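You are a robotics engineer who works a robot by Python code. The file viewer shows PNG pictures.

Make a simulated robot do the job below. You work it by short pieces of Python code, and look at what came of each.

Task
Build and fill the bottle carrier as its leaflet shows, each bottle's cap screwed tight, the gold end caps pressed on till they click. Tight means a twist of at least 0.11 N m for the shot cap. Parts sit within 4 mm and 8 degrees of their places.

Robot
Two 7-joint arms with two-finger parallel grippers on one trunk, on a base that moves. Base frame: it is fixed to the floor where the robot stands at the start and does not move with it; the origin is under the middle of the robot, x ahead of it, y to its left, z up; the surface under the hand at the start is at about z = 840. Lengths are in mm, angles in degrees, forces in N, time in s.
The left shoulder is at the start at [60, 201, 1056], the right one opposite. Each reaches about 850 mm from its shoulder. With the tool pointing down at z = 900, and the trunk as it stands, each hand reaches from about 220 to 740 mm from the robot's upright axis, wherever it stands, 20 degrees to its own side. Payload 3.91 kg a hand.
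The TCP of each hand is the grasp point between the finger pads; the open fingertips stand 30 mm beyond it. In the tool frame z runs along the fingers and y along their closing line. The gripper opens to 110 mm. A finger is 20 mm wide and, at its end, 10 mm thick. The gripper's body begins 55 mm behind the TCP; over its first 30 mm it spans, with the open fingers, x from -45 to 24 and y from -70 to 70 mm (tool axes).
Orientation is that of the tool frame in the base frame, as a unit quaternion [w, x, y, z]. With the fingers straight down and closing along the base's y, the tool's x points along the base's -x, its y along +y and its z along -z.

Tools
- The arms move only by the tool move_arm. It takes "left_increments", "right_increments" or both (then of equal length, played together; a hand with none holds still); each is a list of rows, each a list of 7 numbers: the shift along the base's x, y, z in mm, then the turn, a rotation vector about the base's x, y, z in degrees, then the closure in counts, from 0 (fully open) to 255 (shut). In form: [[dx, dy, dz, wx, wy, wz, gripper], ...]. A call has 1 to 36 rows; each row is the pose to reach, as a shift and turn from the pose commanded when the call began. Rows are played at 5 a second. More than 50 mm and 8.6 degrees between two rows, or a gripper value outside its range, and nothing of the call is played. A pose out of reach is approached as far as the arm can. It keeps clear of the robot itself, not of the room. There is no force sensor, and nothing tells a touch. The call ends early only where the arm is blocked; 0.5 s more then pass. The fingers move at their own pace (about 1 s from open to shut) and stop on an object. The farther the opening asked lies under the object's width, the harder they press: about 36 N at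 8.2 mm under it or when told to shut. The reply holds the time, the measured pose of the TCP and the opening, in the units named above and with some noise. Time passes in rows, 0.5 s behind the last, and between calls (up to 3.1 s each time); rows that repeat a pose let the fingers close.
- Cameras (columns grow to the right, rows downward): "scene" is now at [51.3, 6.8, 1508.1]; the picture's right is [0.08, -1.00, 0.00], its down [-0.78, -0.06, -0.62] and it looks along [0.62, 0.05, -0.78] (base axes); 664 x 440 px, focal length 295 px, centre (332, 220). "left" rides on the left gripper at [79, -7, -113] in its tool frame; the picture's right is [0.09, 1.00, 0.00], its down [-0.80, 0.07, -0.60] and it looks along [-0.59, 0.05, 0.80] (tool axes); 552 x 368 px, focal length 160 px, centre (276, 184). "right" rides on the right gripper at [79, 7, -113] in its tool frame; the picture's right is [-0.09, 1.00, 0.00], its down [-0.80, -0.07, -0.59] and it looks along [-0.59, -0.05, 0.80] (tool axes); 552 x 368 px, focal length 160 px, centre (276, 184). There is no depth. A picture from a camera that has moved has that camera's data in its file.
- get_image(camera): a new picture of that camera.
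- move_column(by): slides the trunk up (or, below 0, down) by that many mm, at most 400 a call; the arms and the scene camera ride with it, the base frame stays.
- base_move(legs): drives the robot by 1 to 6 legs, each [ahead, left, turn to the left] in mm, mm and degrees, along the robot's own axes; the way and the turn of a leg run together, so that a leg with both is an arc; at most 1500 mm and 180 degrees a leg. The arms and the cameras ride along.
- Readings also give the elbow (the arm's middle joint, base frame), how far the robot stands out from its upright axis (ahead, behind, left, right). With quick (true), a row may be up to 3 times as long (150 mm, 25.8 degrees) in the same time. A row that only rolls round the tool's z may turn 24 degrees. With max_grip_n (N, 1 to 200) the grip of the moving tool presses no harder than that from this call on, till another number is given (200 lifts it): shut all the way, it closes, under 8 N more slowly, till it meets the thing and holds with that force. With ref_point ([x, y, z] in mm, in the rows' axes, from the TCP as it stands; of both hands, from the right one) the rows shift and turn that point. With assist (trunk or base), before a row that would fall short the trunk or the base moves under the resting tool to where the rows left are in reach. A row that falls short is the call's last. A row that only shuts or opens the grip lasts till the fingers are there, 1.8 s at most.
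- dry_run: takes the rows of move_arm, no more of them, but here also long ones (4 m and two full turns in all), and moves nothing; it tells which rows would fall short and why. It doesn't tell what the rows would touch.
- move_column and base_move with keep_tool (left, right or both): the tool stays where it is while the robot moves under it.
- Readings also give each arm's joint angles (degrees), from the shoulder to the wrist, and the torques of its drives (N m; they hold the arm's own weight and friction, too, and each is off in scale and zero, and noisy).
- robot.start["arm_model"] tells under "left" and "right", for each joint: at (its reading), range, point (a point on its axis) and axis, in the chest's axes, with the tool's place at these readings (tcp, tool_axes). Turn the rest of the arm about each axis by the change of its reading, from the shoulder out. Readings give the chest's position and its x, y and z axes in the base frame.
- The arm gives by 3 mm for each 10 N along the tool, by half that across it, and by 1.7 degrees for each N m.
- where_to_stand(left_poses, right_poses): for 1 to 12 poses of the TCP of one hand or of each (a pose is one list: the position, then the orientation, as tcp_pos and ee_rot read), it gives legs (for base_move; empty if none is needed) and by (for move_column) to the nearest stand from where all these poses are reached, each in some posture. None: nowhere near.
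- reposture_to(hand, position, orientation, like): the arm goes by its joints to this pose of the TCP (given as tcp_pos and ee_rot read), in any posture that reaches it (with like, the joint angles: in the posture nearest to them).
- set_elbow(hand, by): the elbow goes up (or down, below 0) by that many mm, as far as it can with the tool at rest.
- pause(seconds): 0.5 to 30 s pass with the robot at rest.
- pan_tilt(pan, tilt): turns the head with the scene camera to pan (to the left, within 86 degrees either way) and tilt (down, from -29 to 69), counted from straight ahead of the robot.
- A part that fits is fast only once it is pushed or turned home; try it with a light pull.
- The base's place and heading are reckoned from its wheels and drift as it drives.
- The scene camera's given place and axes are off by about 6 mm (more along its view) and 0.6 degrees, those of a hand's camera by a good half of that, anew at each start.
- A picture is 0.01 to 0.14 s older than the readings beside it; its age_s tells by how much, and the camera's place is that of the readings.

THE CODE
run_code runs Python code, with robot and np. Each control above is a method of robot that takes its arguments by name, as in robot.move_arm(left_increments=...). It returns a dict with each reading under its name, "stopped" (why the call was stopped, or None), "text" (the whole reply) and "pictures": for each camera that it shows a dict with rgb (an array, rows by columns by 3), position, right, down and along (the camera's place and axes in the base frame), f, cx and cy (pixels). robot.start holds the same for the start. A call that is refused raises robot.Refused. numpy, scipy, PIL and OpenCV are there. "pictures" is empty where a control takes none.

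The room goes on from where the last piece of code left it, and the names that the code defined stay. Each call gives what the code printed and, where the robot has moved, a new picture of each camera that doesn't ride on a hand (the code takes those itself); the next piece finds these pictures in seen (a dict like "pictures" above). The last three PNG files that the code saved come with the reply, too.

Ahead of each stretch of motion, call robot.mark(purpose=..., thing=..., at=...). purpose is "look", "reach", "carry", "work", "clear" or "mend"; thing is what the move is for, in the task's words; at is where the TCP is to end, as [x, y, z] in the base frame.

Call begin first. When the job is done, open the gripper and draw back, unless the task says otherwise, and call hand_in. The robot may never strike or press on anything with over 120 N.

Request:
begin()

```text
The code runs in /workdir/runs/start0.
time_s: 0.0
left_tcp_pos: [436.0, 264.8, 1130.9]
left_ee_rot: [-0.001, -0.001, 1.0, 0.0]
left_finger_gap: 109.8
left_joint angles: [-6.5, 11.7, -0.9, 87.0, -19.9, 83.7, 8.2]
left_joint torques: [-2.83, -6.88, 1.9, -7.91, 0.08, -0.08, 0.04]
left_elbow: [129.4, 307.6, 1371.8]
right_tcp_pos: [360.8, -111.9, 1092.3]
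right_ee_rot: [-0.001, 0.0, 1.0, 0.0]
right_finger_gap: 110.1
right_joint angles: [-23.1, 10.5, 7.0, 105.3, -19.2, 75.5, 36.7]
right_joint torques: [-2.28, -9.29, 1.31, -7.85, 0.01, 0.16, 0.03]
right_elbow: [115.2, -292.9, 1375.1]
trunk travel left (down, up): [-500.0, 90.0]
robot x, y, heading: [-0.0, -0.5, 0.1]
stands out: [482.0, 287.0, 373.0, 365.0]
chest position: [1.8, 0.2, 1055.8]
chest axes: [[1.0, 0.0, -0.0014], [0.0, 1.0, -0.0003], [0.0014, 0.0003, 1.0]]
head pan, tilt: [4.6, 51.3]
at 0 s; pictures: scene
```

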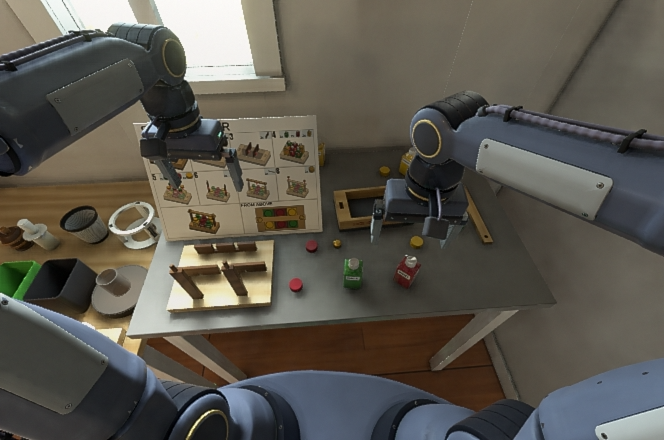

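```python
from PIL import Image
import json
print({k:v for k,v in robot.start.items() if k not in('pictures',)})
P={}
for c in ['scene','left','right']:
    r=robot.get_image(camera=c)
    p=r['pictures'][c]; P[c]=p
    print(c,{k:v for k,v in p.items() if k!='rgb'})
    im=Image.fromarray(p['rgb']); im.resize((im.width*2,im.height*2),Image.LANCZOS).save(c+'.png')
```

```text
{'stopped': None, 'text': 'time_s: 0.0\nleft_tcp_pos: [436.0, 264.8, 1130.9]\nleft_ee_rot: [-0.001, -0.001, 1.0, 0.0]\nleft_finger_gap: 109.8\nleft_joint angles: [-6.5, 11.7, -0.9, 87.0, -19.9, 83.7, 8.2]\nleft_joint torques: [-2.83, -6.88, 1.9, -7.91, 0.08, -0.08, 0.04]\nleft_elbow: [129.4, 307.6, 1371.8]\nright_tcp_pos: [360.8, -111.9, 1092.3]\nright_ee_rot: [-0.001, 0.0, 1.0, 0.0]\nright_finger_gap: 110.1\nright_joint angles: [-23.1, 10.5, 7.0, 105.3, -19.2, 75.5, 36.7]\nright_joint torques: [-2.28, -9.29, 1.31, -7.85, 0.01, 0.16, 0.03]\nright_elbow: [115.2, -292.9, 1375.1]\ntrunk travel left (down, up): [-500.0, 90.0]\nrobot x, y, heading: [-0.0, -0.5, 0.1]\nstands out: [482.0, 287.0, 373.0, 365.0]\nchest position: [1.8, 0.2, 1055.8]\nchest axes: [[1.0, 0.0, -0.0014], [0.0, 1.0, -0.0003], [0.0014, 0.0003, 1.0]]\nhead pan, tilt: [4.6, 51.3]', 'time_s': 0.0, 'left_tcp_pos': [436.0, 264.8, 1130.9], 'left_ee_rot': [-0.001, -0.001, 1.0, 0.0], 'left_finger_gap': 109.8, 'left_joint angles': [-6.5, 11.7, -0.9, 87.0, -19.9, 83.7, 8.2], 'left_joint torques': [-2.83, -6.88, 1.9, -7.91, 0.08, -0.08, 0.04], 'left_elbow': [129.4, 307.6, 1371.8], 'right_tcp_pos': [360.8, -111.9, 1092.3], 'right_ee_rot': [-0.001, 0.0, 1.0, 0.0], 'right_finger_gap': 110.1, 'right_joint angles': [-23.1, 10.5, 7.0, 105.3, -19.2, 75.5, 36.7], 'right_joint torques': [-2.28, -9.29, 1.31, -7.85, 0.01, 0.16, 0.03], 'right_elbow': [115.2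, -292.9, 1375.1], 'trunk travel left (down, up)': [-500.0, 90.0], 'robot x, y, heading': [-0.0, -0.5, 0.1], 'stands out': [482.0, 287.0, 373.0, 365.0], 'chest position': [1.8, 0.2, 1055.8], 'chest axes': [[1.0, 0.0, -0.0014], [0.0, 1.0, -0.0003], [0.0014, 0.0003, 1.0]], 'head pan, tilt': [4.6, 51.3], 'arm_model': {'left': {'at': [-6.45, 11.7, -0.93, 86.96, -19.9, 83.72, 8.15], 'range': [[-129.0, 129.0], [-84.0, 118.0], [-147.0, 147.0], [2.0, 152.0], [-164.0, 164.0], [-115.0, 115.0], [-172.0, 172.0]], 'point': [[58.7, 146.0, -150.8], [58.5, 201.1, 0.4], [78.8, 233.0, 94.5], [126.2, 307.3, 314.0], [224.5, 293.2, 303.3], [433.3, 263.3, 280.5], [433.4, 263.4, 210.5]], 'axis': [[-0.0013, 0.3427, 0.9395], [0.1129, 0.9335, -0.3403], [-0.2002, -0.3141, -0.928], [0.0971, 0.9362, -0.3378], [-0.9842, 0.1409, 0.1076], [0.1418, 0.9899, 0.0006], [-0.0018, -0.0003, 1.0]], 'slides': [False, False, False, False, False, False, False], 'tcp': [433.6, 263.4, 75.5], 'tool_axes': [[-1.0, -0.0001, -0.0018], [-0.0001, 1.0, 0.0003], [0.0018, 0.0003, -1.0]]}, 'right': {'at': [-23.05, 10.46, 7.01, 105.33, -19.17, 75.49, 36.74], 'range': [[-129.0, 129.0], [-84.0, 118.0], [-147.0, 147.0], [2.0, 152.0], [-164.0, 164.0], [-115.0, 115.0], [-172.0, 172.0]], 'point': [[58.7, -146.5, -150.9], [58.5, -201.7, 0.3], [75.3, -229.1, 96.4], [114.5, -293.2, 320.8], [192.0, -235.4, 295.9], [356.7, -112.5, 243.1], [356.8, -112.5, 173.1]], 'axis': [[0.0013, 0.3432, -0.9393], [-0.392, 0.8643, 0.3152], [0.1656, -0.2707, 0.9483], [-0.4996, 0.806, 0.3174], [0.7763, 0.5792, -0.249], [-0.5982, 0.8014, -0.0008], [0.0017, 0.0003, -1.0]], 'slides': [False, False, False, False, False, False, False], 'tcp': [357.1, -112.4, 38.1], 'tool_axes': [[-1.0, 0.0, -0.0017], [0.0, 1.0, 0.0003], [0.0017, 0.0003, -1.0]]}}}
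scene {'position': array([  51.3,    6.8, 1508.1]), 'right': array([ 8.030e-02, -9.968e-01,  2.000e-04]), 'down': array([-0.779 , -0.0629, -0.6239]), 'along': array([ 0.6219,  0.05  , -0.7815]), 'f': 294.6, 'cx': 332.0, 'cy': 220.0, 'age_s': 0.044}
left {'position': array([ 356.3,  256.2, 1242.5]), 'right': array([-0.0879,  0.9961, -0.    ]), 'down': array([0.8019, 0.0707, 0.5933]), 'along': array([ 0.591 ,  0.0521, -0.805 ]), 'f': 160.2, 'cx': 276.0, 'cy': 184.0, 'age_s': 0.04}
right {'position': array([ 281.5, -105. , 1205.3]), 'right': array([0.088 , 0.9961, 0.0018]), 'down': array([ 0.8006, -0.0718,  0.5948]), 'along': array([ 0.5927, -0.0509, -0.8038]), 'f': 160.2, 'cx': 276.0, 'cy': 184.0, 'age_s': 0.019}
at 0 s; pictures: scene.png, left.png, right.png
```

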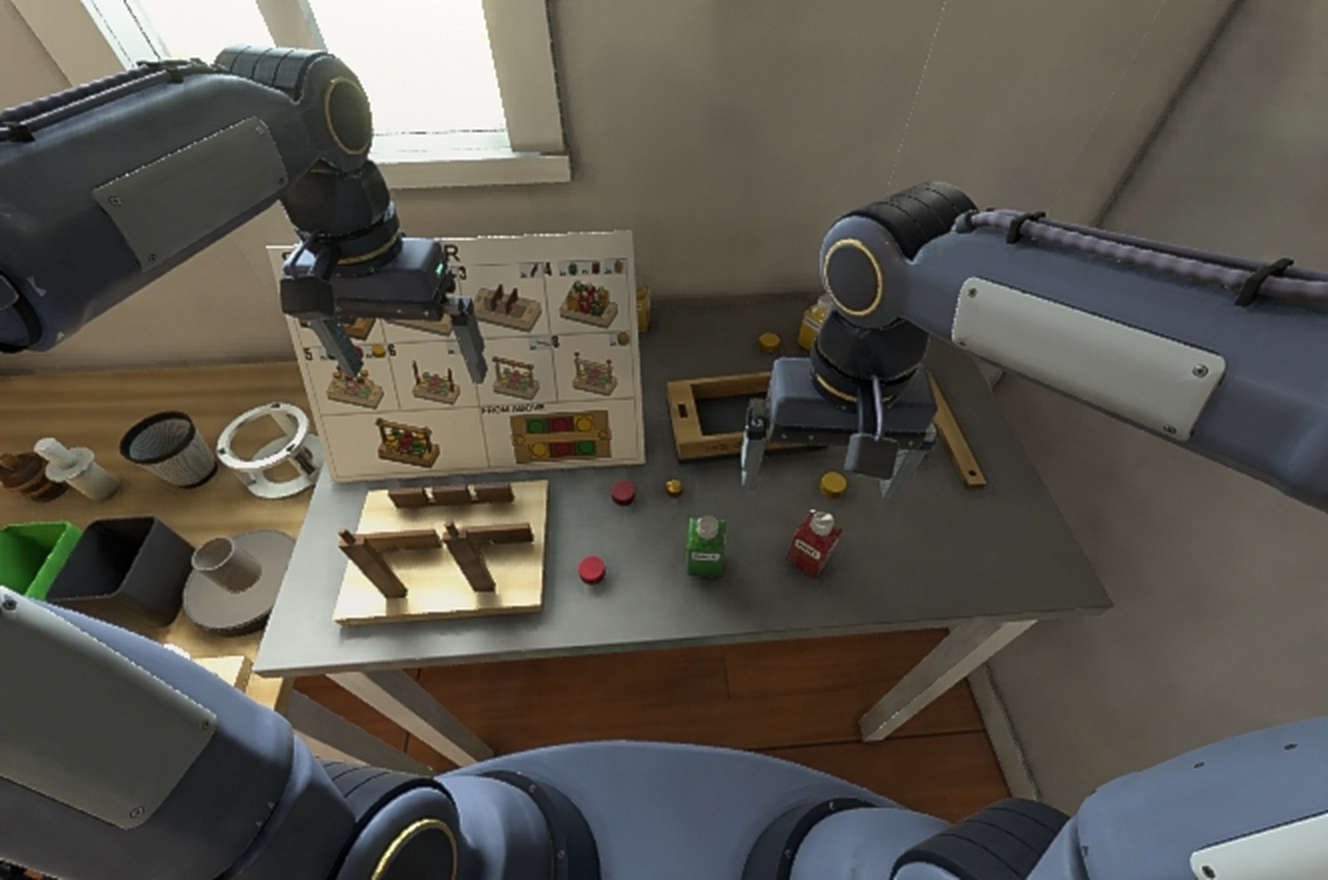

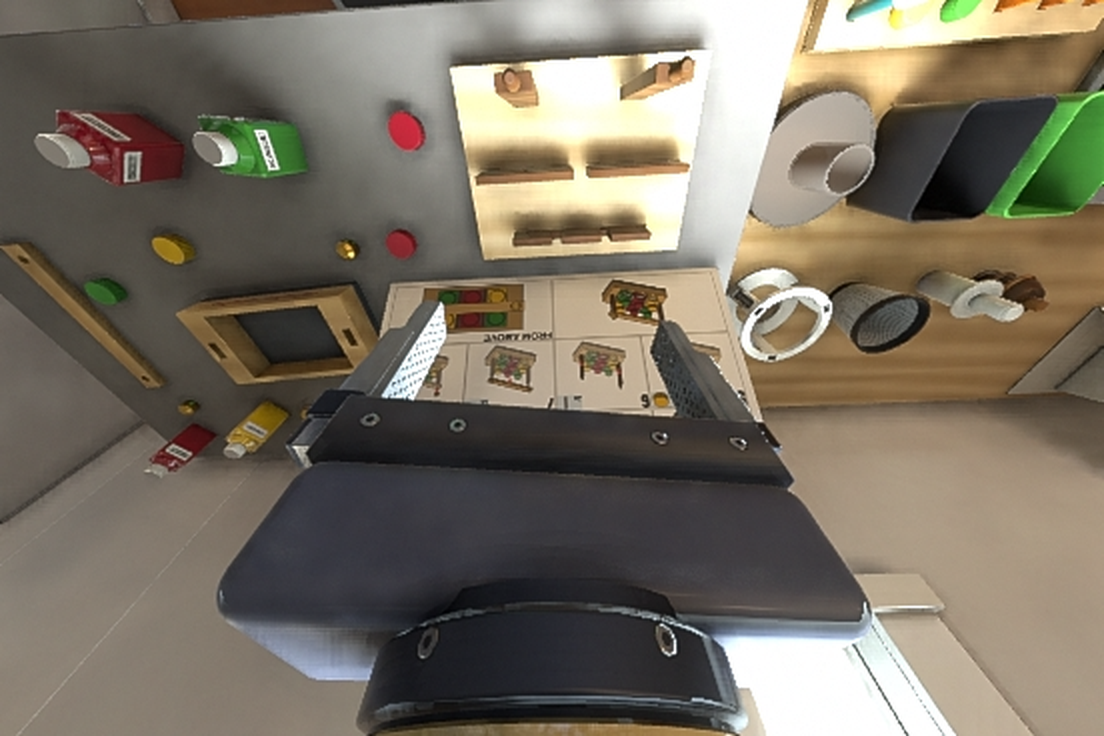

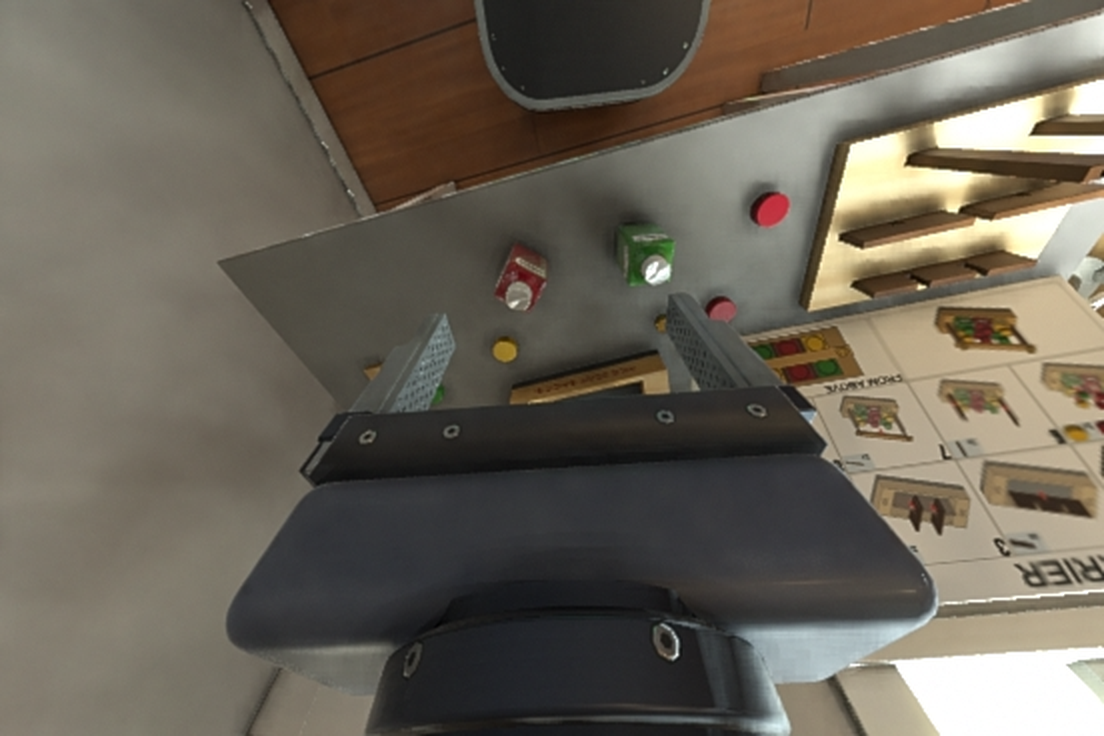

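```python
def crop(p,box,s,name,rot=False):
    im=Image.fromarray(p['rgb'] if isinstance(p,dict) else p).crop(box)
    im=im.resize((int(im.width*s),int(im.height*s)),Image.BICUBIC)
    if rot: im=im.rotate(180)
    im.save(name)
crop(P['scene'],(125,105,335,250),6,'a.png')
crop(P['scene'],(300,130,520,320),6,'b.png')
crop(P['right'],(370,130,552,310),6,'c.png',True)
```

```text
at 0 s; pictures: a.png, b.png, c.png
```

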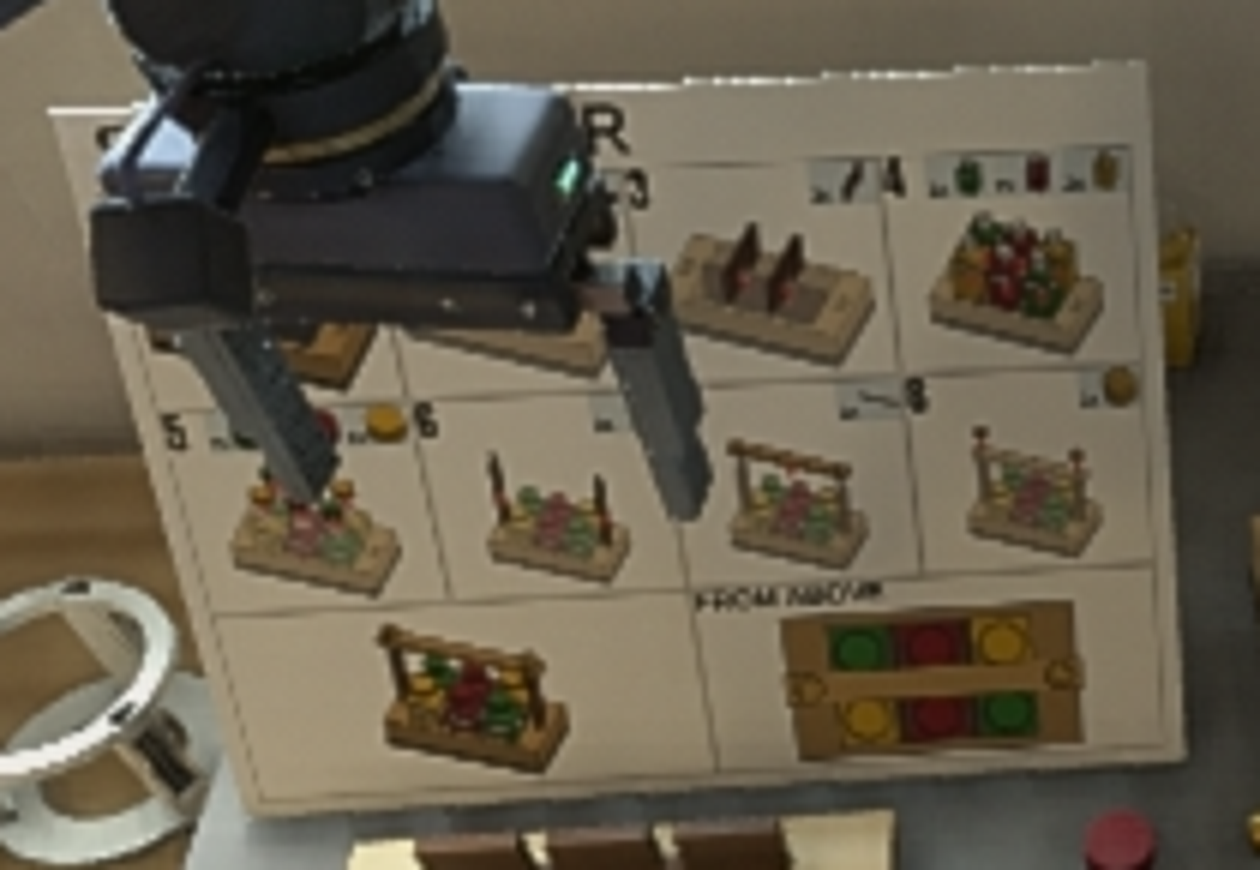

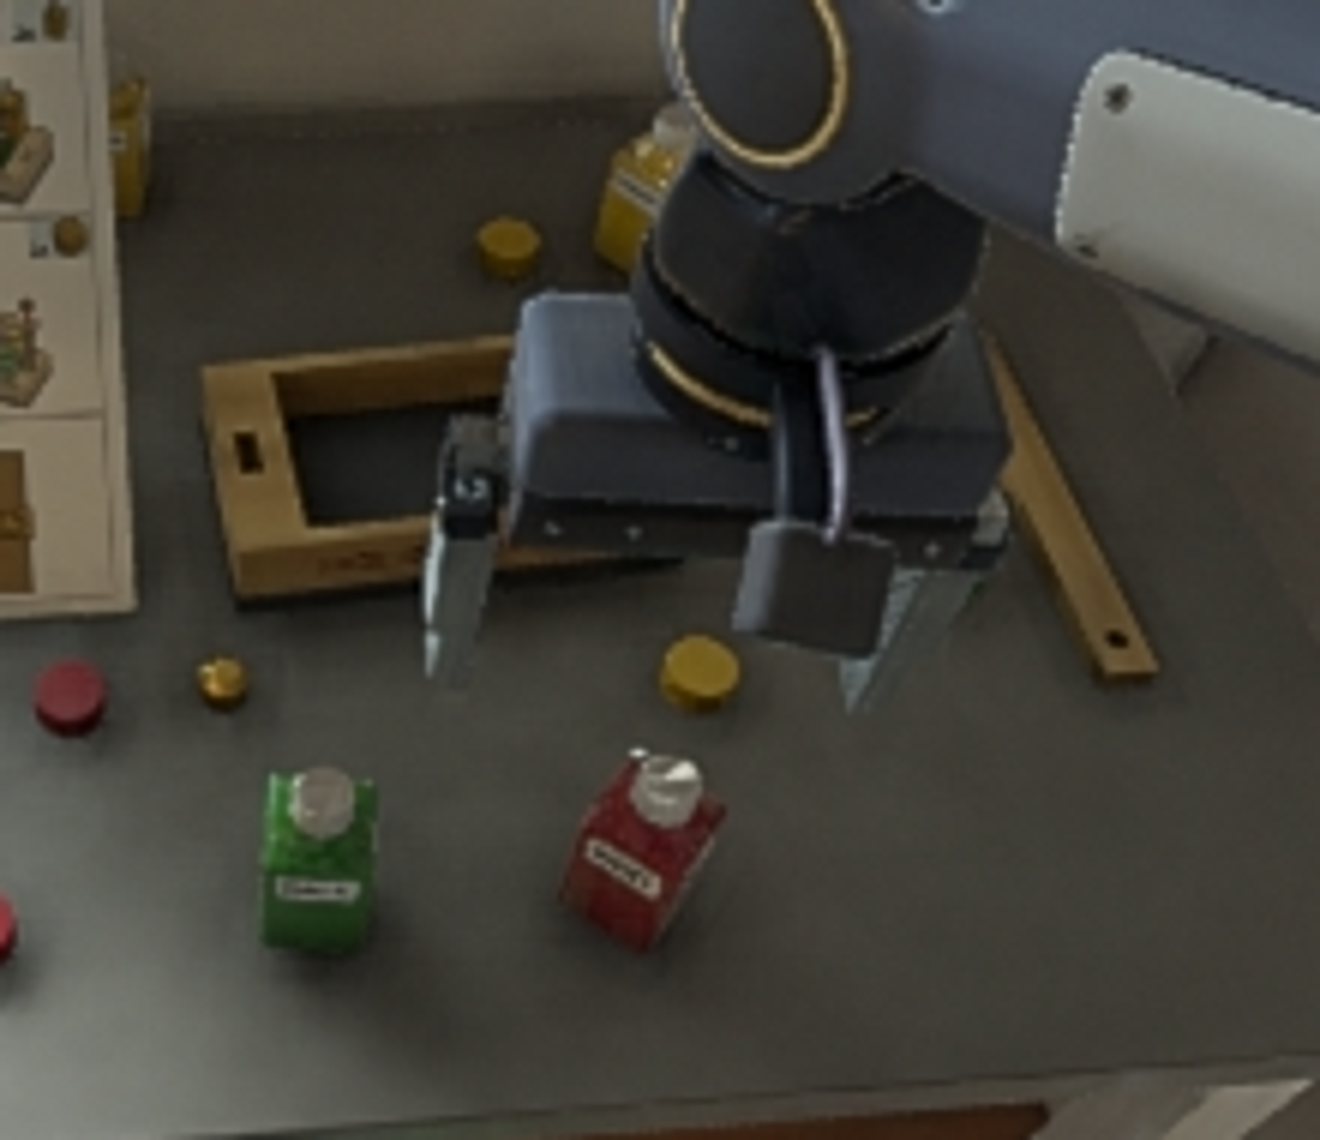

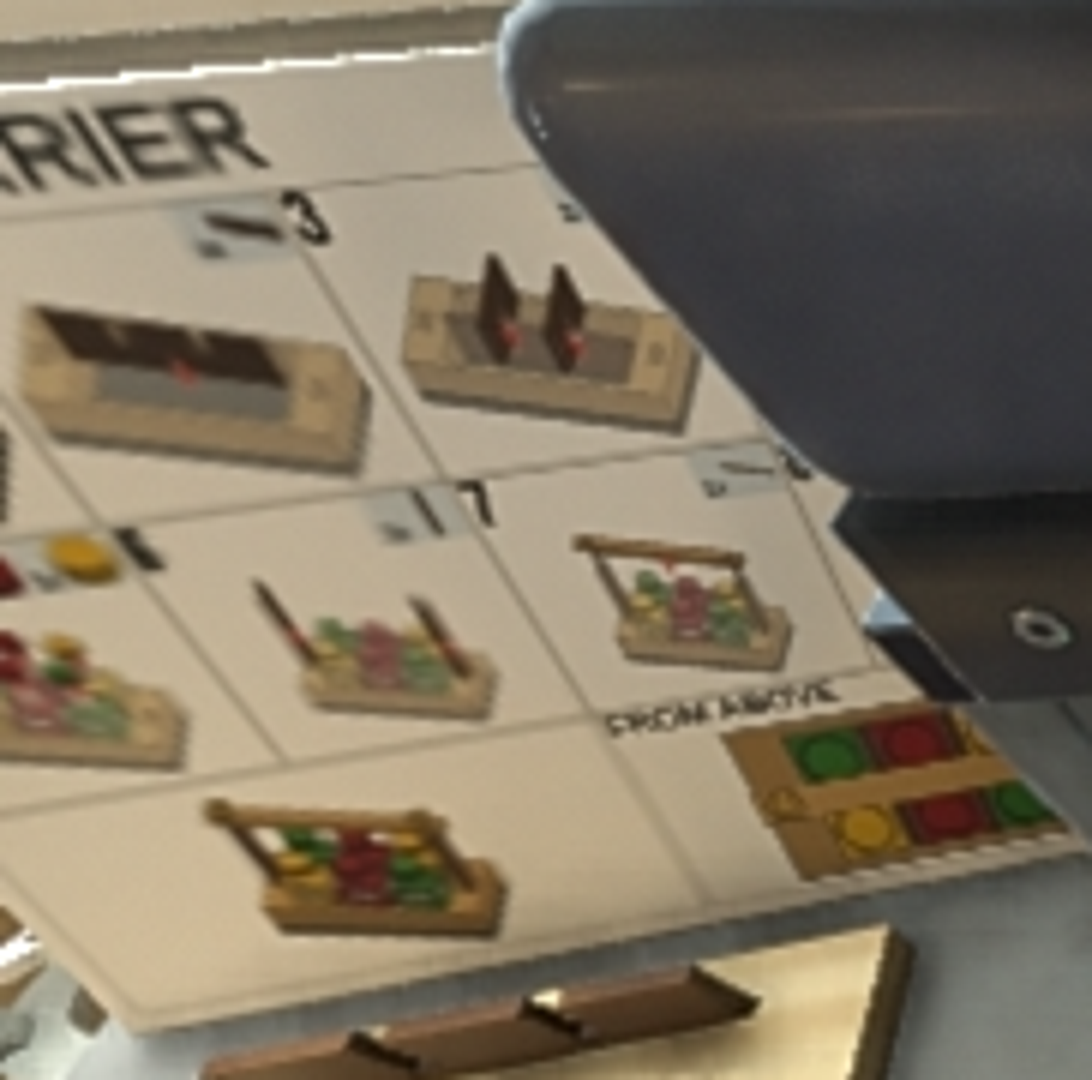

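```python
def ray(p,u,v):
    d=np.array(p['along'])+np.array(p['right'])*(u-p['cx'])/p['f']+np.array(p['down'])*(v-p['cy'])/p['f']
    return np.array(p['position'],float),d/np.linalg.norm(d)
def onz(p,u,v,z):
    o,d=ray(p,u,v); return o+d*(z-o[2])/d[2]
def proj(p,X):
    X=np.asarray(X,float)-p['position']
    z=X@p['along']; return np.stack([p['cx']+p['f']*(X@p['right'])/z,p['cy']+p['f']*(X@p['down'])/z],-1)
def tri(obs):
    A=np.zeros((3,3));b=np.zeros(3)
    for p,u,v in obs:
        o,d=ray(p,u,v);M=np.eye(3)-np.outer(d,d);A+=M;b+=M@o
    X=np.linalg.solve(A,b)
    return X,[np.round(proj(p,X)-[u,v],1).tolist() for p,u,v in obs]
import cv2
def ortho(p,z,x0,x1,y0,y1,s):
    # picture up = +x, picture left = +y
    xs=np.arange(x1,x0,-1/s); ys=np.arange(y1,y0,-1/s)
    X,Y=np.meshgrid(xs,ys,indexing='ij')
    uv=proj(p,np.stack([X,Y,np.full_like(X,z)],-1)).astype(np.float32)
    return cv2.remap(p['rgb'],uv[...,0]-0.5,uv[...,1]-0.5,cv2.INTER_CUBIC)
def orthog(p,z,x0,x1,y0,y1,s,name,g=50):
    im=ortho(p,z,x0,x1,y0,y1,s).copy()
    for x in range(int(np.ceil(x0/g))*g,int(x1)+1,g):
        r=int(round((x1-x)*s)); cv2.line(im,(0,r),(12,r),(0,255,255),1); cv2.putText(im,str(x),(14,r+4),0,0.4,(0,255,255),1)
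        for y in range(int(np.ceil(y0/g))*g,int(y1)+1,g):
            c=int(round((y1-y)*s)); cv2.drawMarker(im,(c,r),(0,255,255),cv2.MARKER_CROSS,5,1)
    for y in range(int(np.ceil(y0/g))*g,int(y1)+1,g):
        c=int(round((y1-y)*s)); cv2.putText(im,str(y),(c-12,12),0,0.4,(0,255,255),1)
    Image.fromarray(im).save(name)
orthog(P['scene'],840,250,950,-550,550,1.2,'a.png')
orthog(P['left'],840,250,950,-550,550,1.2,'b.png')
orthog(P['right'],840,250,950,-550,550,1.2,'c.png')
S,L,R=P['scene'],P['left'],P['right']
print(tri([(S,296,285),(L,203,65),(R,385,104)]))
print(tri([(S,311.5,245.5),(L,200,121.5),(R,360.5,154)]))
print(tri([(S,354,263.5),(L,103.5,73.5),(R,328.5,135)]))
print(tri([(S,411.5,261),(L,26.5,74),(R,259,147.5)]))
```

```text
(array([366.27826401, 114.84122917, 847.45979575]), [[2.1, 0.7], [1.3, -0.6], [1.7, 1.2]])
(array([476.50304192,  89.79041656, 851.97592421]), [[2.1, 2.0], [1.0, -0.0], [2.1, 2.0]])
(array([389.81859619, -18.6883278 , 928.59386812]), [[1.3, 0.7], [0.8, -0.4], [1.4, 1.3]])
(array([ 402.72339094, -144.96737767,  929.78708944]), [[0.2, 1.9], [-0.9, 0.4], [0.9, 1.8]])
at 0 s; pictures: a.png, b.png, c.png
```

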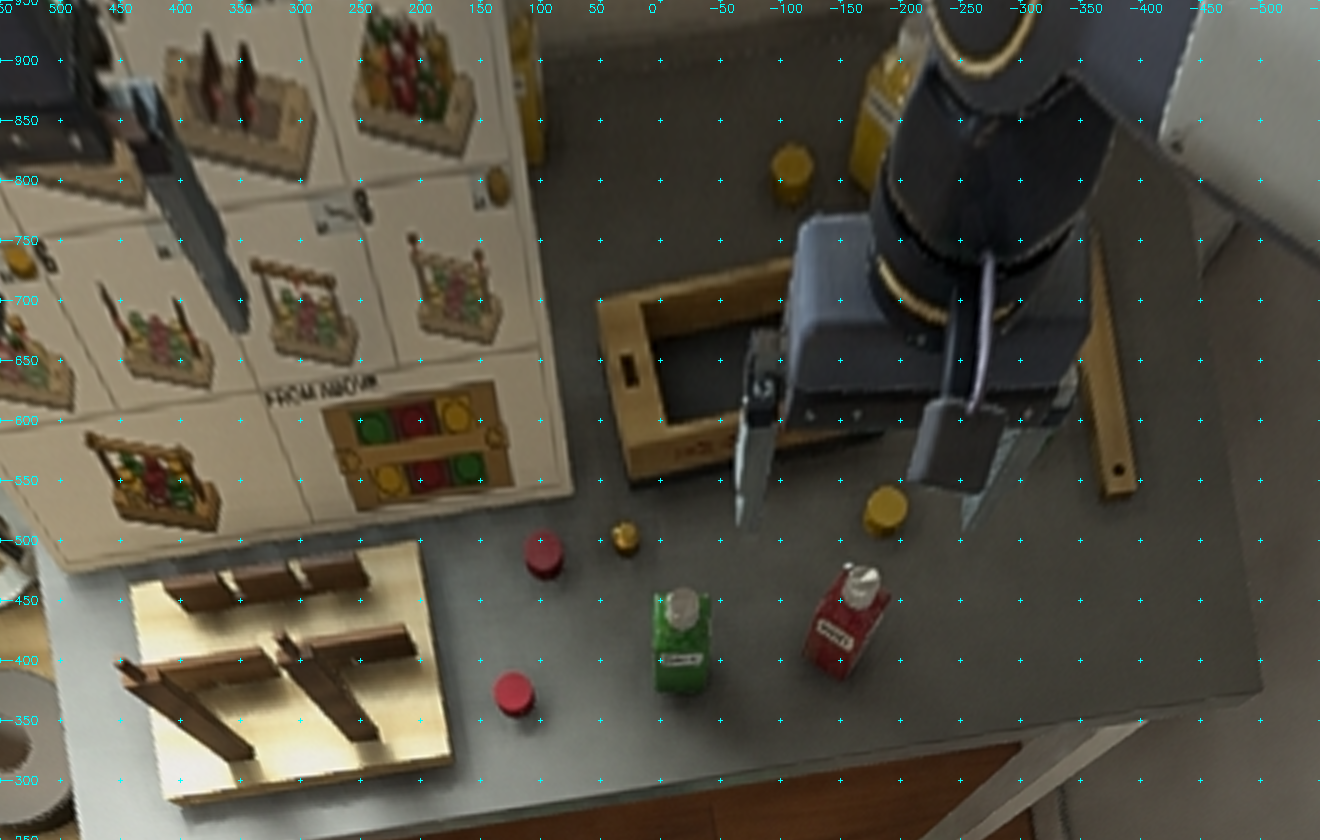

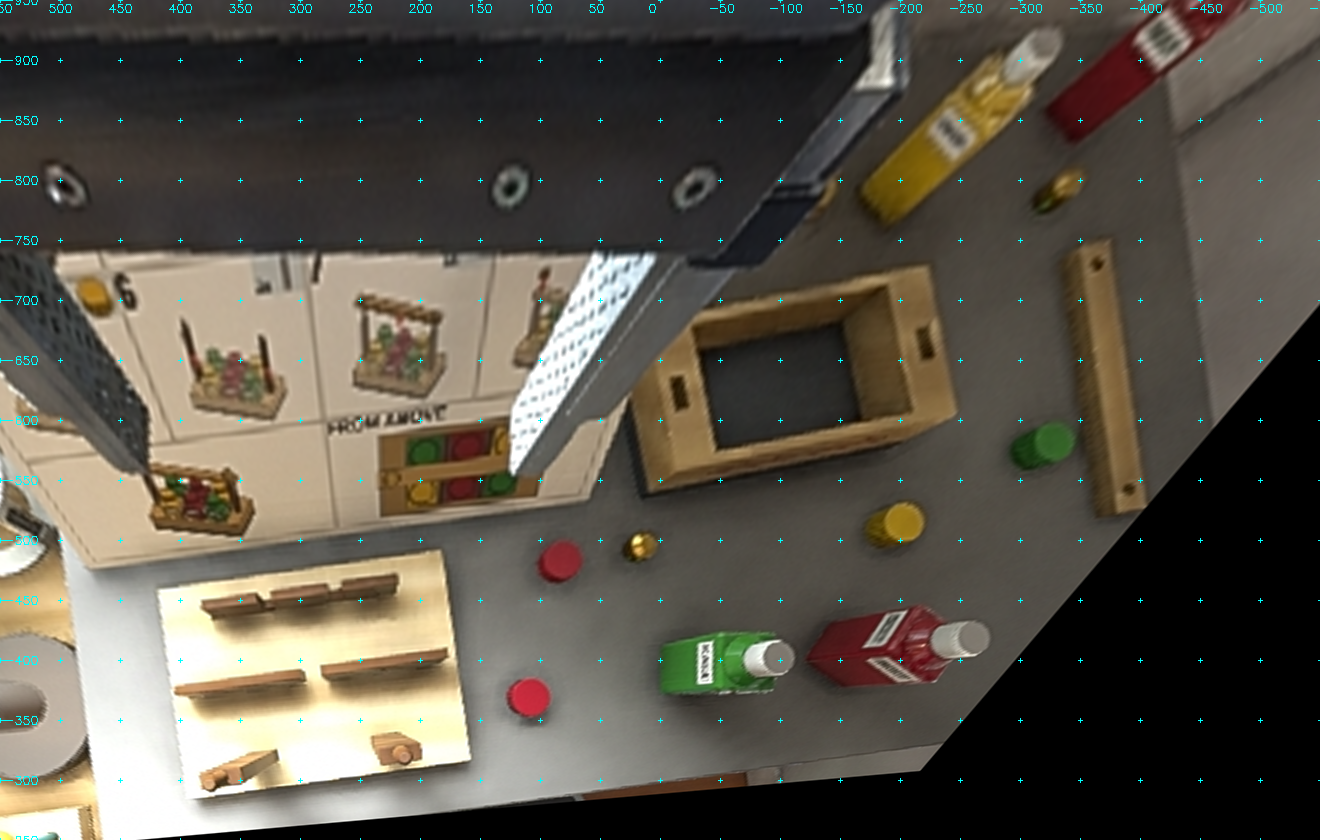

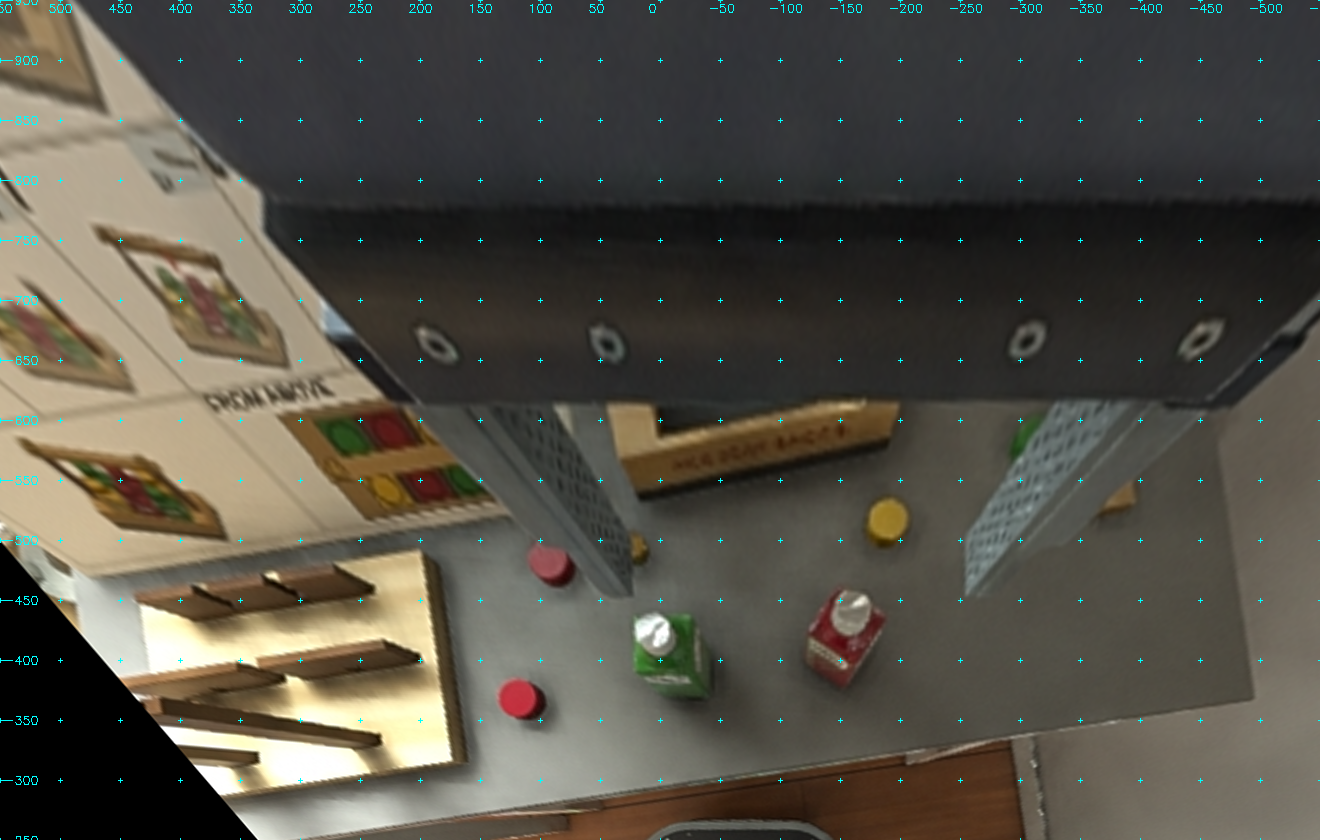

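```python
def shot(c,n=6):
    ps=[robot.get_image(camera=c) for i in range(n)]
    qs=[r['pictures'][c] for r in ps]
    p=dict(qs[0]); 
    p['f32']=np.mean([q['rgb'].astype(np.float32) for q in qs],0)
    p['rgb']=np.clip(p['f32']+0.5,0,255).astype(np.uint8)
    for k in ['position','right','down','along']: p[k]=np.mean([q[k] for q in qs],0)
    p['sd']=np.std([q['position'] for q in qs],0)
    p['cam']=c; p['reply']={k:v for k,v in ps[0].items() if k!='pictures'}
    p['all']=[{k:v for k,v in r.items() if k not in('pictures','text')} for r in ps]
    return p
S0,L0,R0=shot('scene',8),shot('left',8),shot('right',8)
print(S0['sd'],L0['sd'],R0['sd']); print(L0['all'][:3])
def cropg(p,box,s,name,g=10,gam=1.0):
    a=p['rgb'] if gam==1 else (255*(p['rgb']/255.)**gam).astype(np.uint8)
    im=np.array(Image.fromarray(a).crop(box).resize((int((box[2]-box[0])*s),int((box[3]-box[1])*s)),Image.BICUBIC))
    for u in range(int(np.ceil(box[0]/g))*g,box[2],g):
        c=int((u-box[0])*s); cv2.line(im,(c,0),(c,8),(0,255,255),1); cv2.putText(im,str(u),(c-12,20),0,0.4,(0,255,255),1)
        for v in range(int(np.ceil(box[1]/g))*g,box[3],g):
            r=int((v-box[1])*s); cv2.circle(im,(c,r),1,(0,255,255),-1)
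    for v in range(int(np.ceil(box[1]/g))*g,box[3],g):
        r=int((v-box[1])*s); cv2.line(im,(0,r),(8,r),(0,255,255),1); cv2.putText(im,str(v),(10,r+4),0,0.4,(0,255,255),1)
    Image.fromarray(im).save(name)
cropg(S0,(160,230,285,320),10,'a.png')
cropg(L0,(215,15,365,140),8,'b.png')
cropg(R0,(395,30,552,165),8,'c.png')
```

```text
[7.10542736e-15 8.88178420e-16 2.27373675e-13] [5.68434189e-14 0.00000000e+00 0.00000000e+00] [0. 0. 0.]
[{'stopped': None, 'taken': ''}, {'stopped': None, 'taken': ''}, {'stopped': None, 'taken': ''}]
at 0 s; pictures: a.png, b.png, c.png
```

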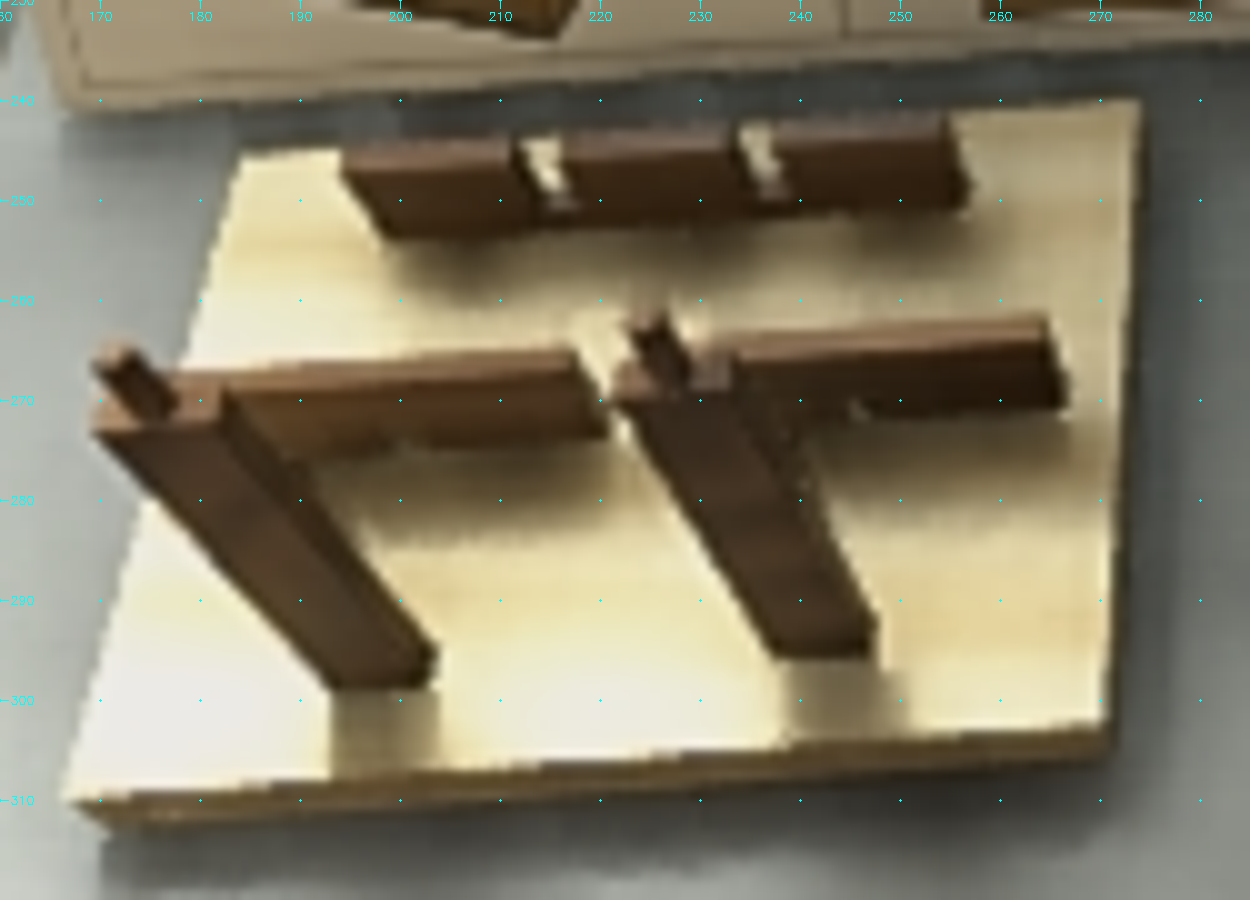

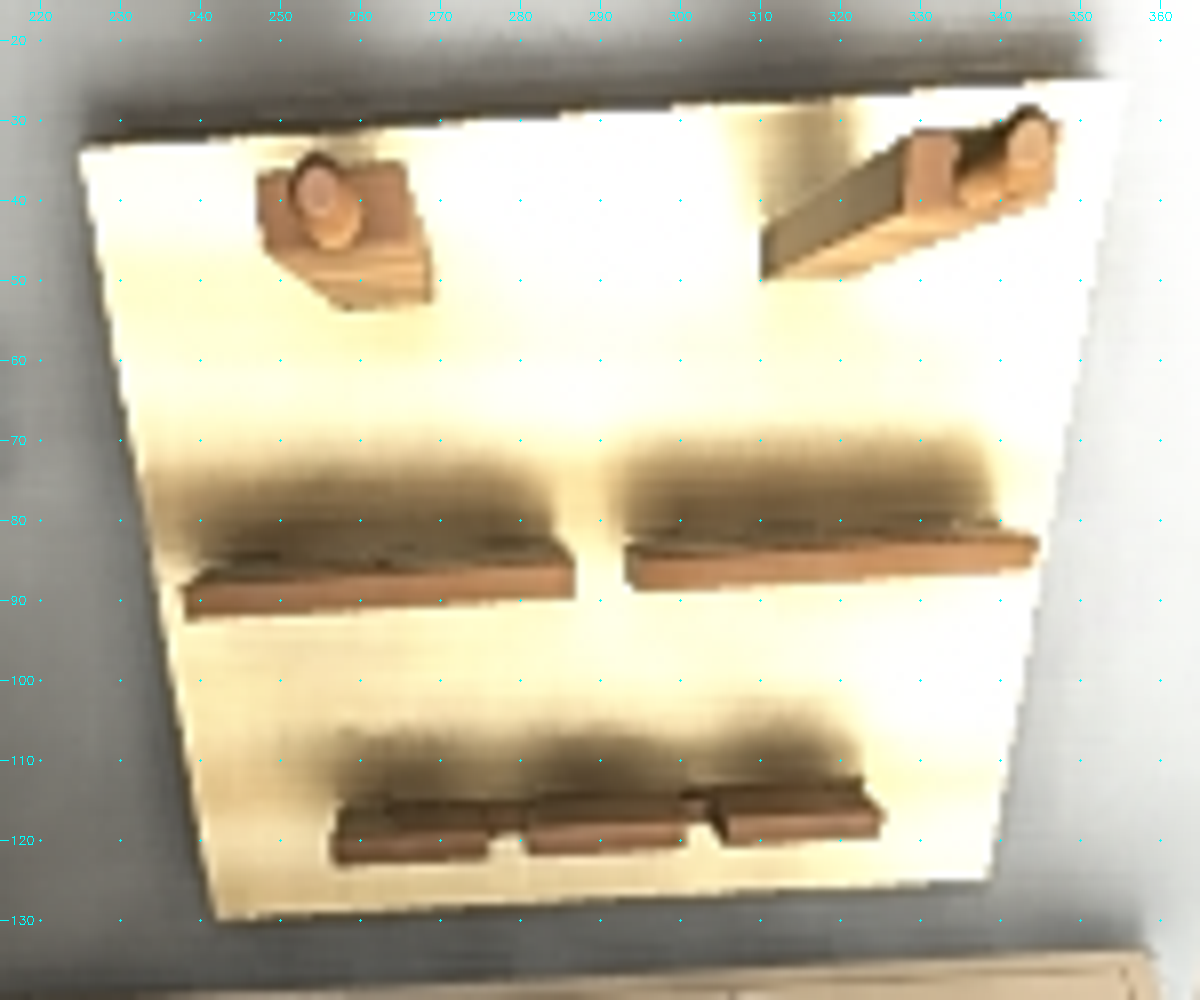

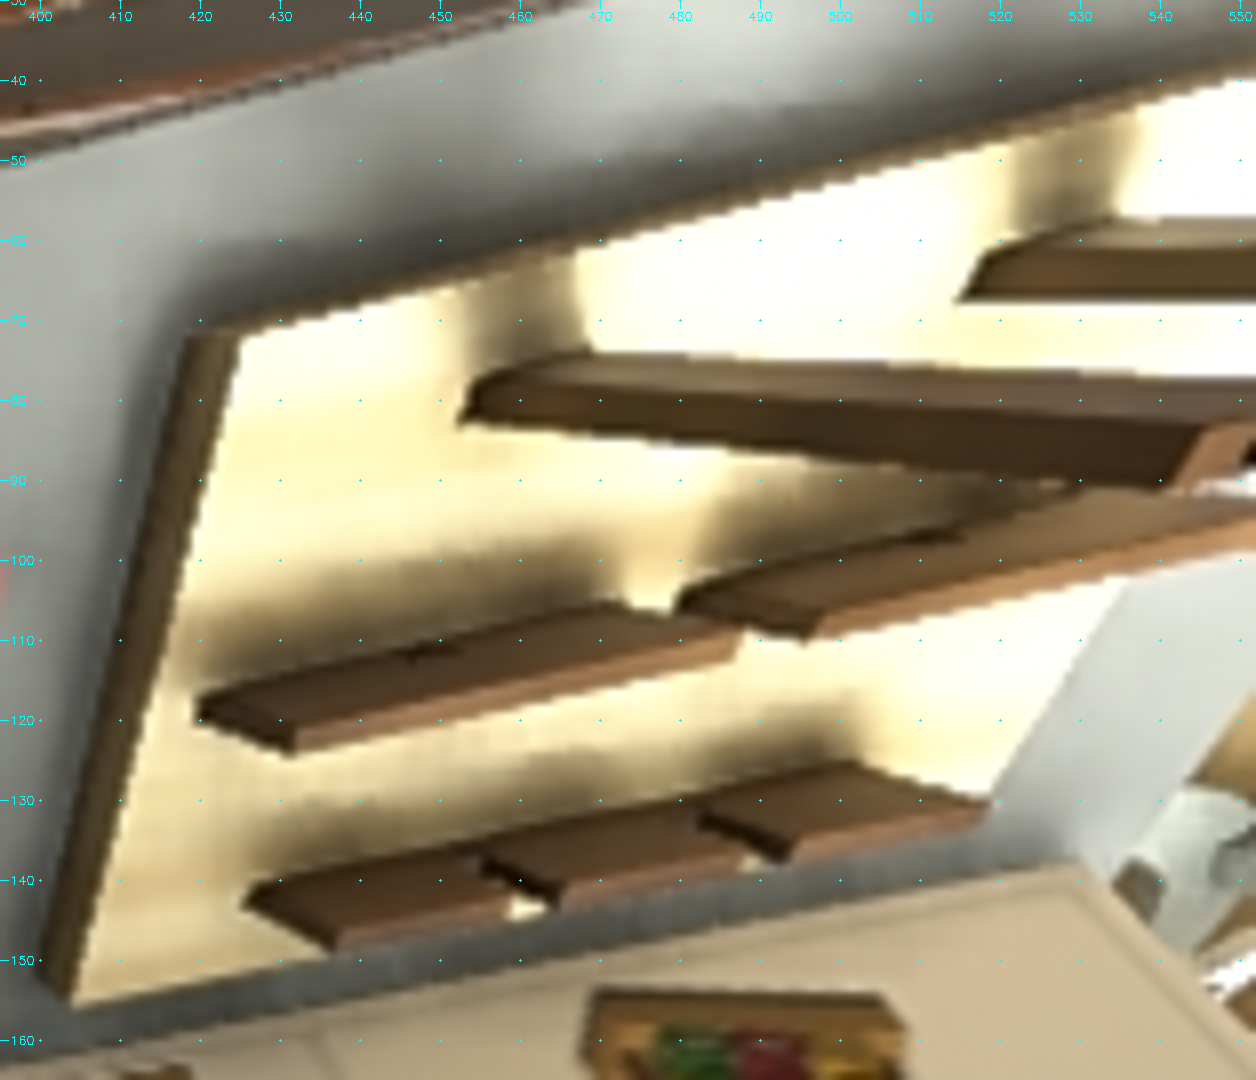

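```python
np.set_printoptions(precision=2,suppress=True,linewidth=150)
print('rack NR',tri([(S0,270.5,302.2),(L0,225,33.5),(R0,425,72.3)]))
print('rack FR',tri([(S0,273.8,239.8),(L0,242,130),(R0,404,156)]))
print('rack NL',tri([(S0,166,310),(L0,356.5,25)]))
print('rack FL',tri([(S0,184,245.7),(L0,338.7,124.8)]))
print('long top R near',tri([(S0,254.8,243.8),(L0,256.5,119.7),(R0,437,146.3)]))
print('long top L near',tri([(S0,194.2,247.3),(L0,325.3,116.5),(R0,519,130.3)]))
print('cross1 top R near',tri([(S0,264.8,263.8),(L0,238,88.5),(R0,432,121.3)]))
print('cross2 top R near',tri([(S0,218,267.2),(L0,293.3,84.8),(R0,497,106.7)]))
print('post pin R',tri([(S0,224.7,261.3),(L0,254.5,39)]))
print('post pin L',tri([(S0,171.7,265.8),(L0,343.7,32.8)]))
a=onz(S0,322.5,232,840); b=onz(S0,166.5,241.5,840); print(a,b)
e=(b-a)/np.linalg.norm(b-a)
for (u,v),c in [((315.8,115),a),((133,122.7),b)]:
    o,d=ray(S0,u,v); t=((c-o)@e)/(d@e); print('top',o+t*d)
for z in [100,200,300,400]: print(onz(R0,295,53,z))
cropg(L0,(70,130,200,245),9,'a.png')
cropg(S0,(300,130,420,250),9,'b.png',gam=0.7)
cropg(R0,(230,100,370,215),9,'c.png')
```

```text
rack NR (array([316.41, 165.35, 854.75]), [[2.5, 0.2], [1.9, -1.0], [1.8, 0.7]])
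rack FR (array([484.75, 190.28, 859.39]), [[2.6, 1.0], [1.6, -0.2], [2.1, 1.2]])
rack NL (array([282.56, 399.26, 850.68]), [[3.8, -0.7], [5.0, -2.5]])
rack FL (array([446.47, 414.55, 870.87]), [[3.5, -1.0], [3.8, -1.6]])
long top R near (array([450.52, 227.27, 887.56]), [[2.8, 0.9], [2.0, -0.3], [2.3, 1.0]])
long top L near (array([430.43, 374.97, 885.13]), [[4.0, 0.6], [3.7, -0.9], [1.7, 1.0]])
cross1 top R near (array([395.95, 190.5 , 887.87]), [[2.5, 0.7], [1.9, -0.6], [2.1, 1.1]])
cross2 top R near (array([379.46, 297.42, 886.89]), [[3.8, 0.4], [3.4, -1.3], [2.2, 1.0]])
post pin R (array([ 331.7 ,  234.75, 1010.12]), [[2.4, -1.4], [3.5, -3.7]])
post pin L (array([ 316.79,  334.7 , 1001.94]), [[4.3, -0.7], [7.3, -3.9]])
[537.79  72.69 840.  ] [471.26 495.79 840.  ]
top [ 753.44  106.6  1069.51]
top [ 619.2   519.05 1111.87]
[237.34   2.92 100.  ]
[241.34  -6.84 200.  ]
[245.33 -16.61 300.  ]
[249.33 -26.37 400.  ]
at 0 s; pictures: a.png, b.png, c.png
```

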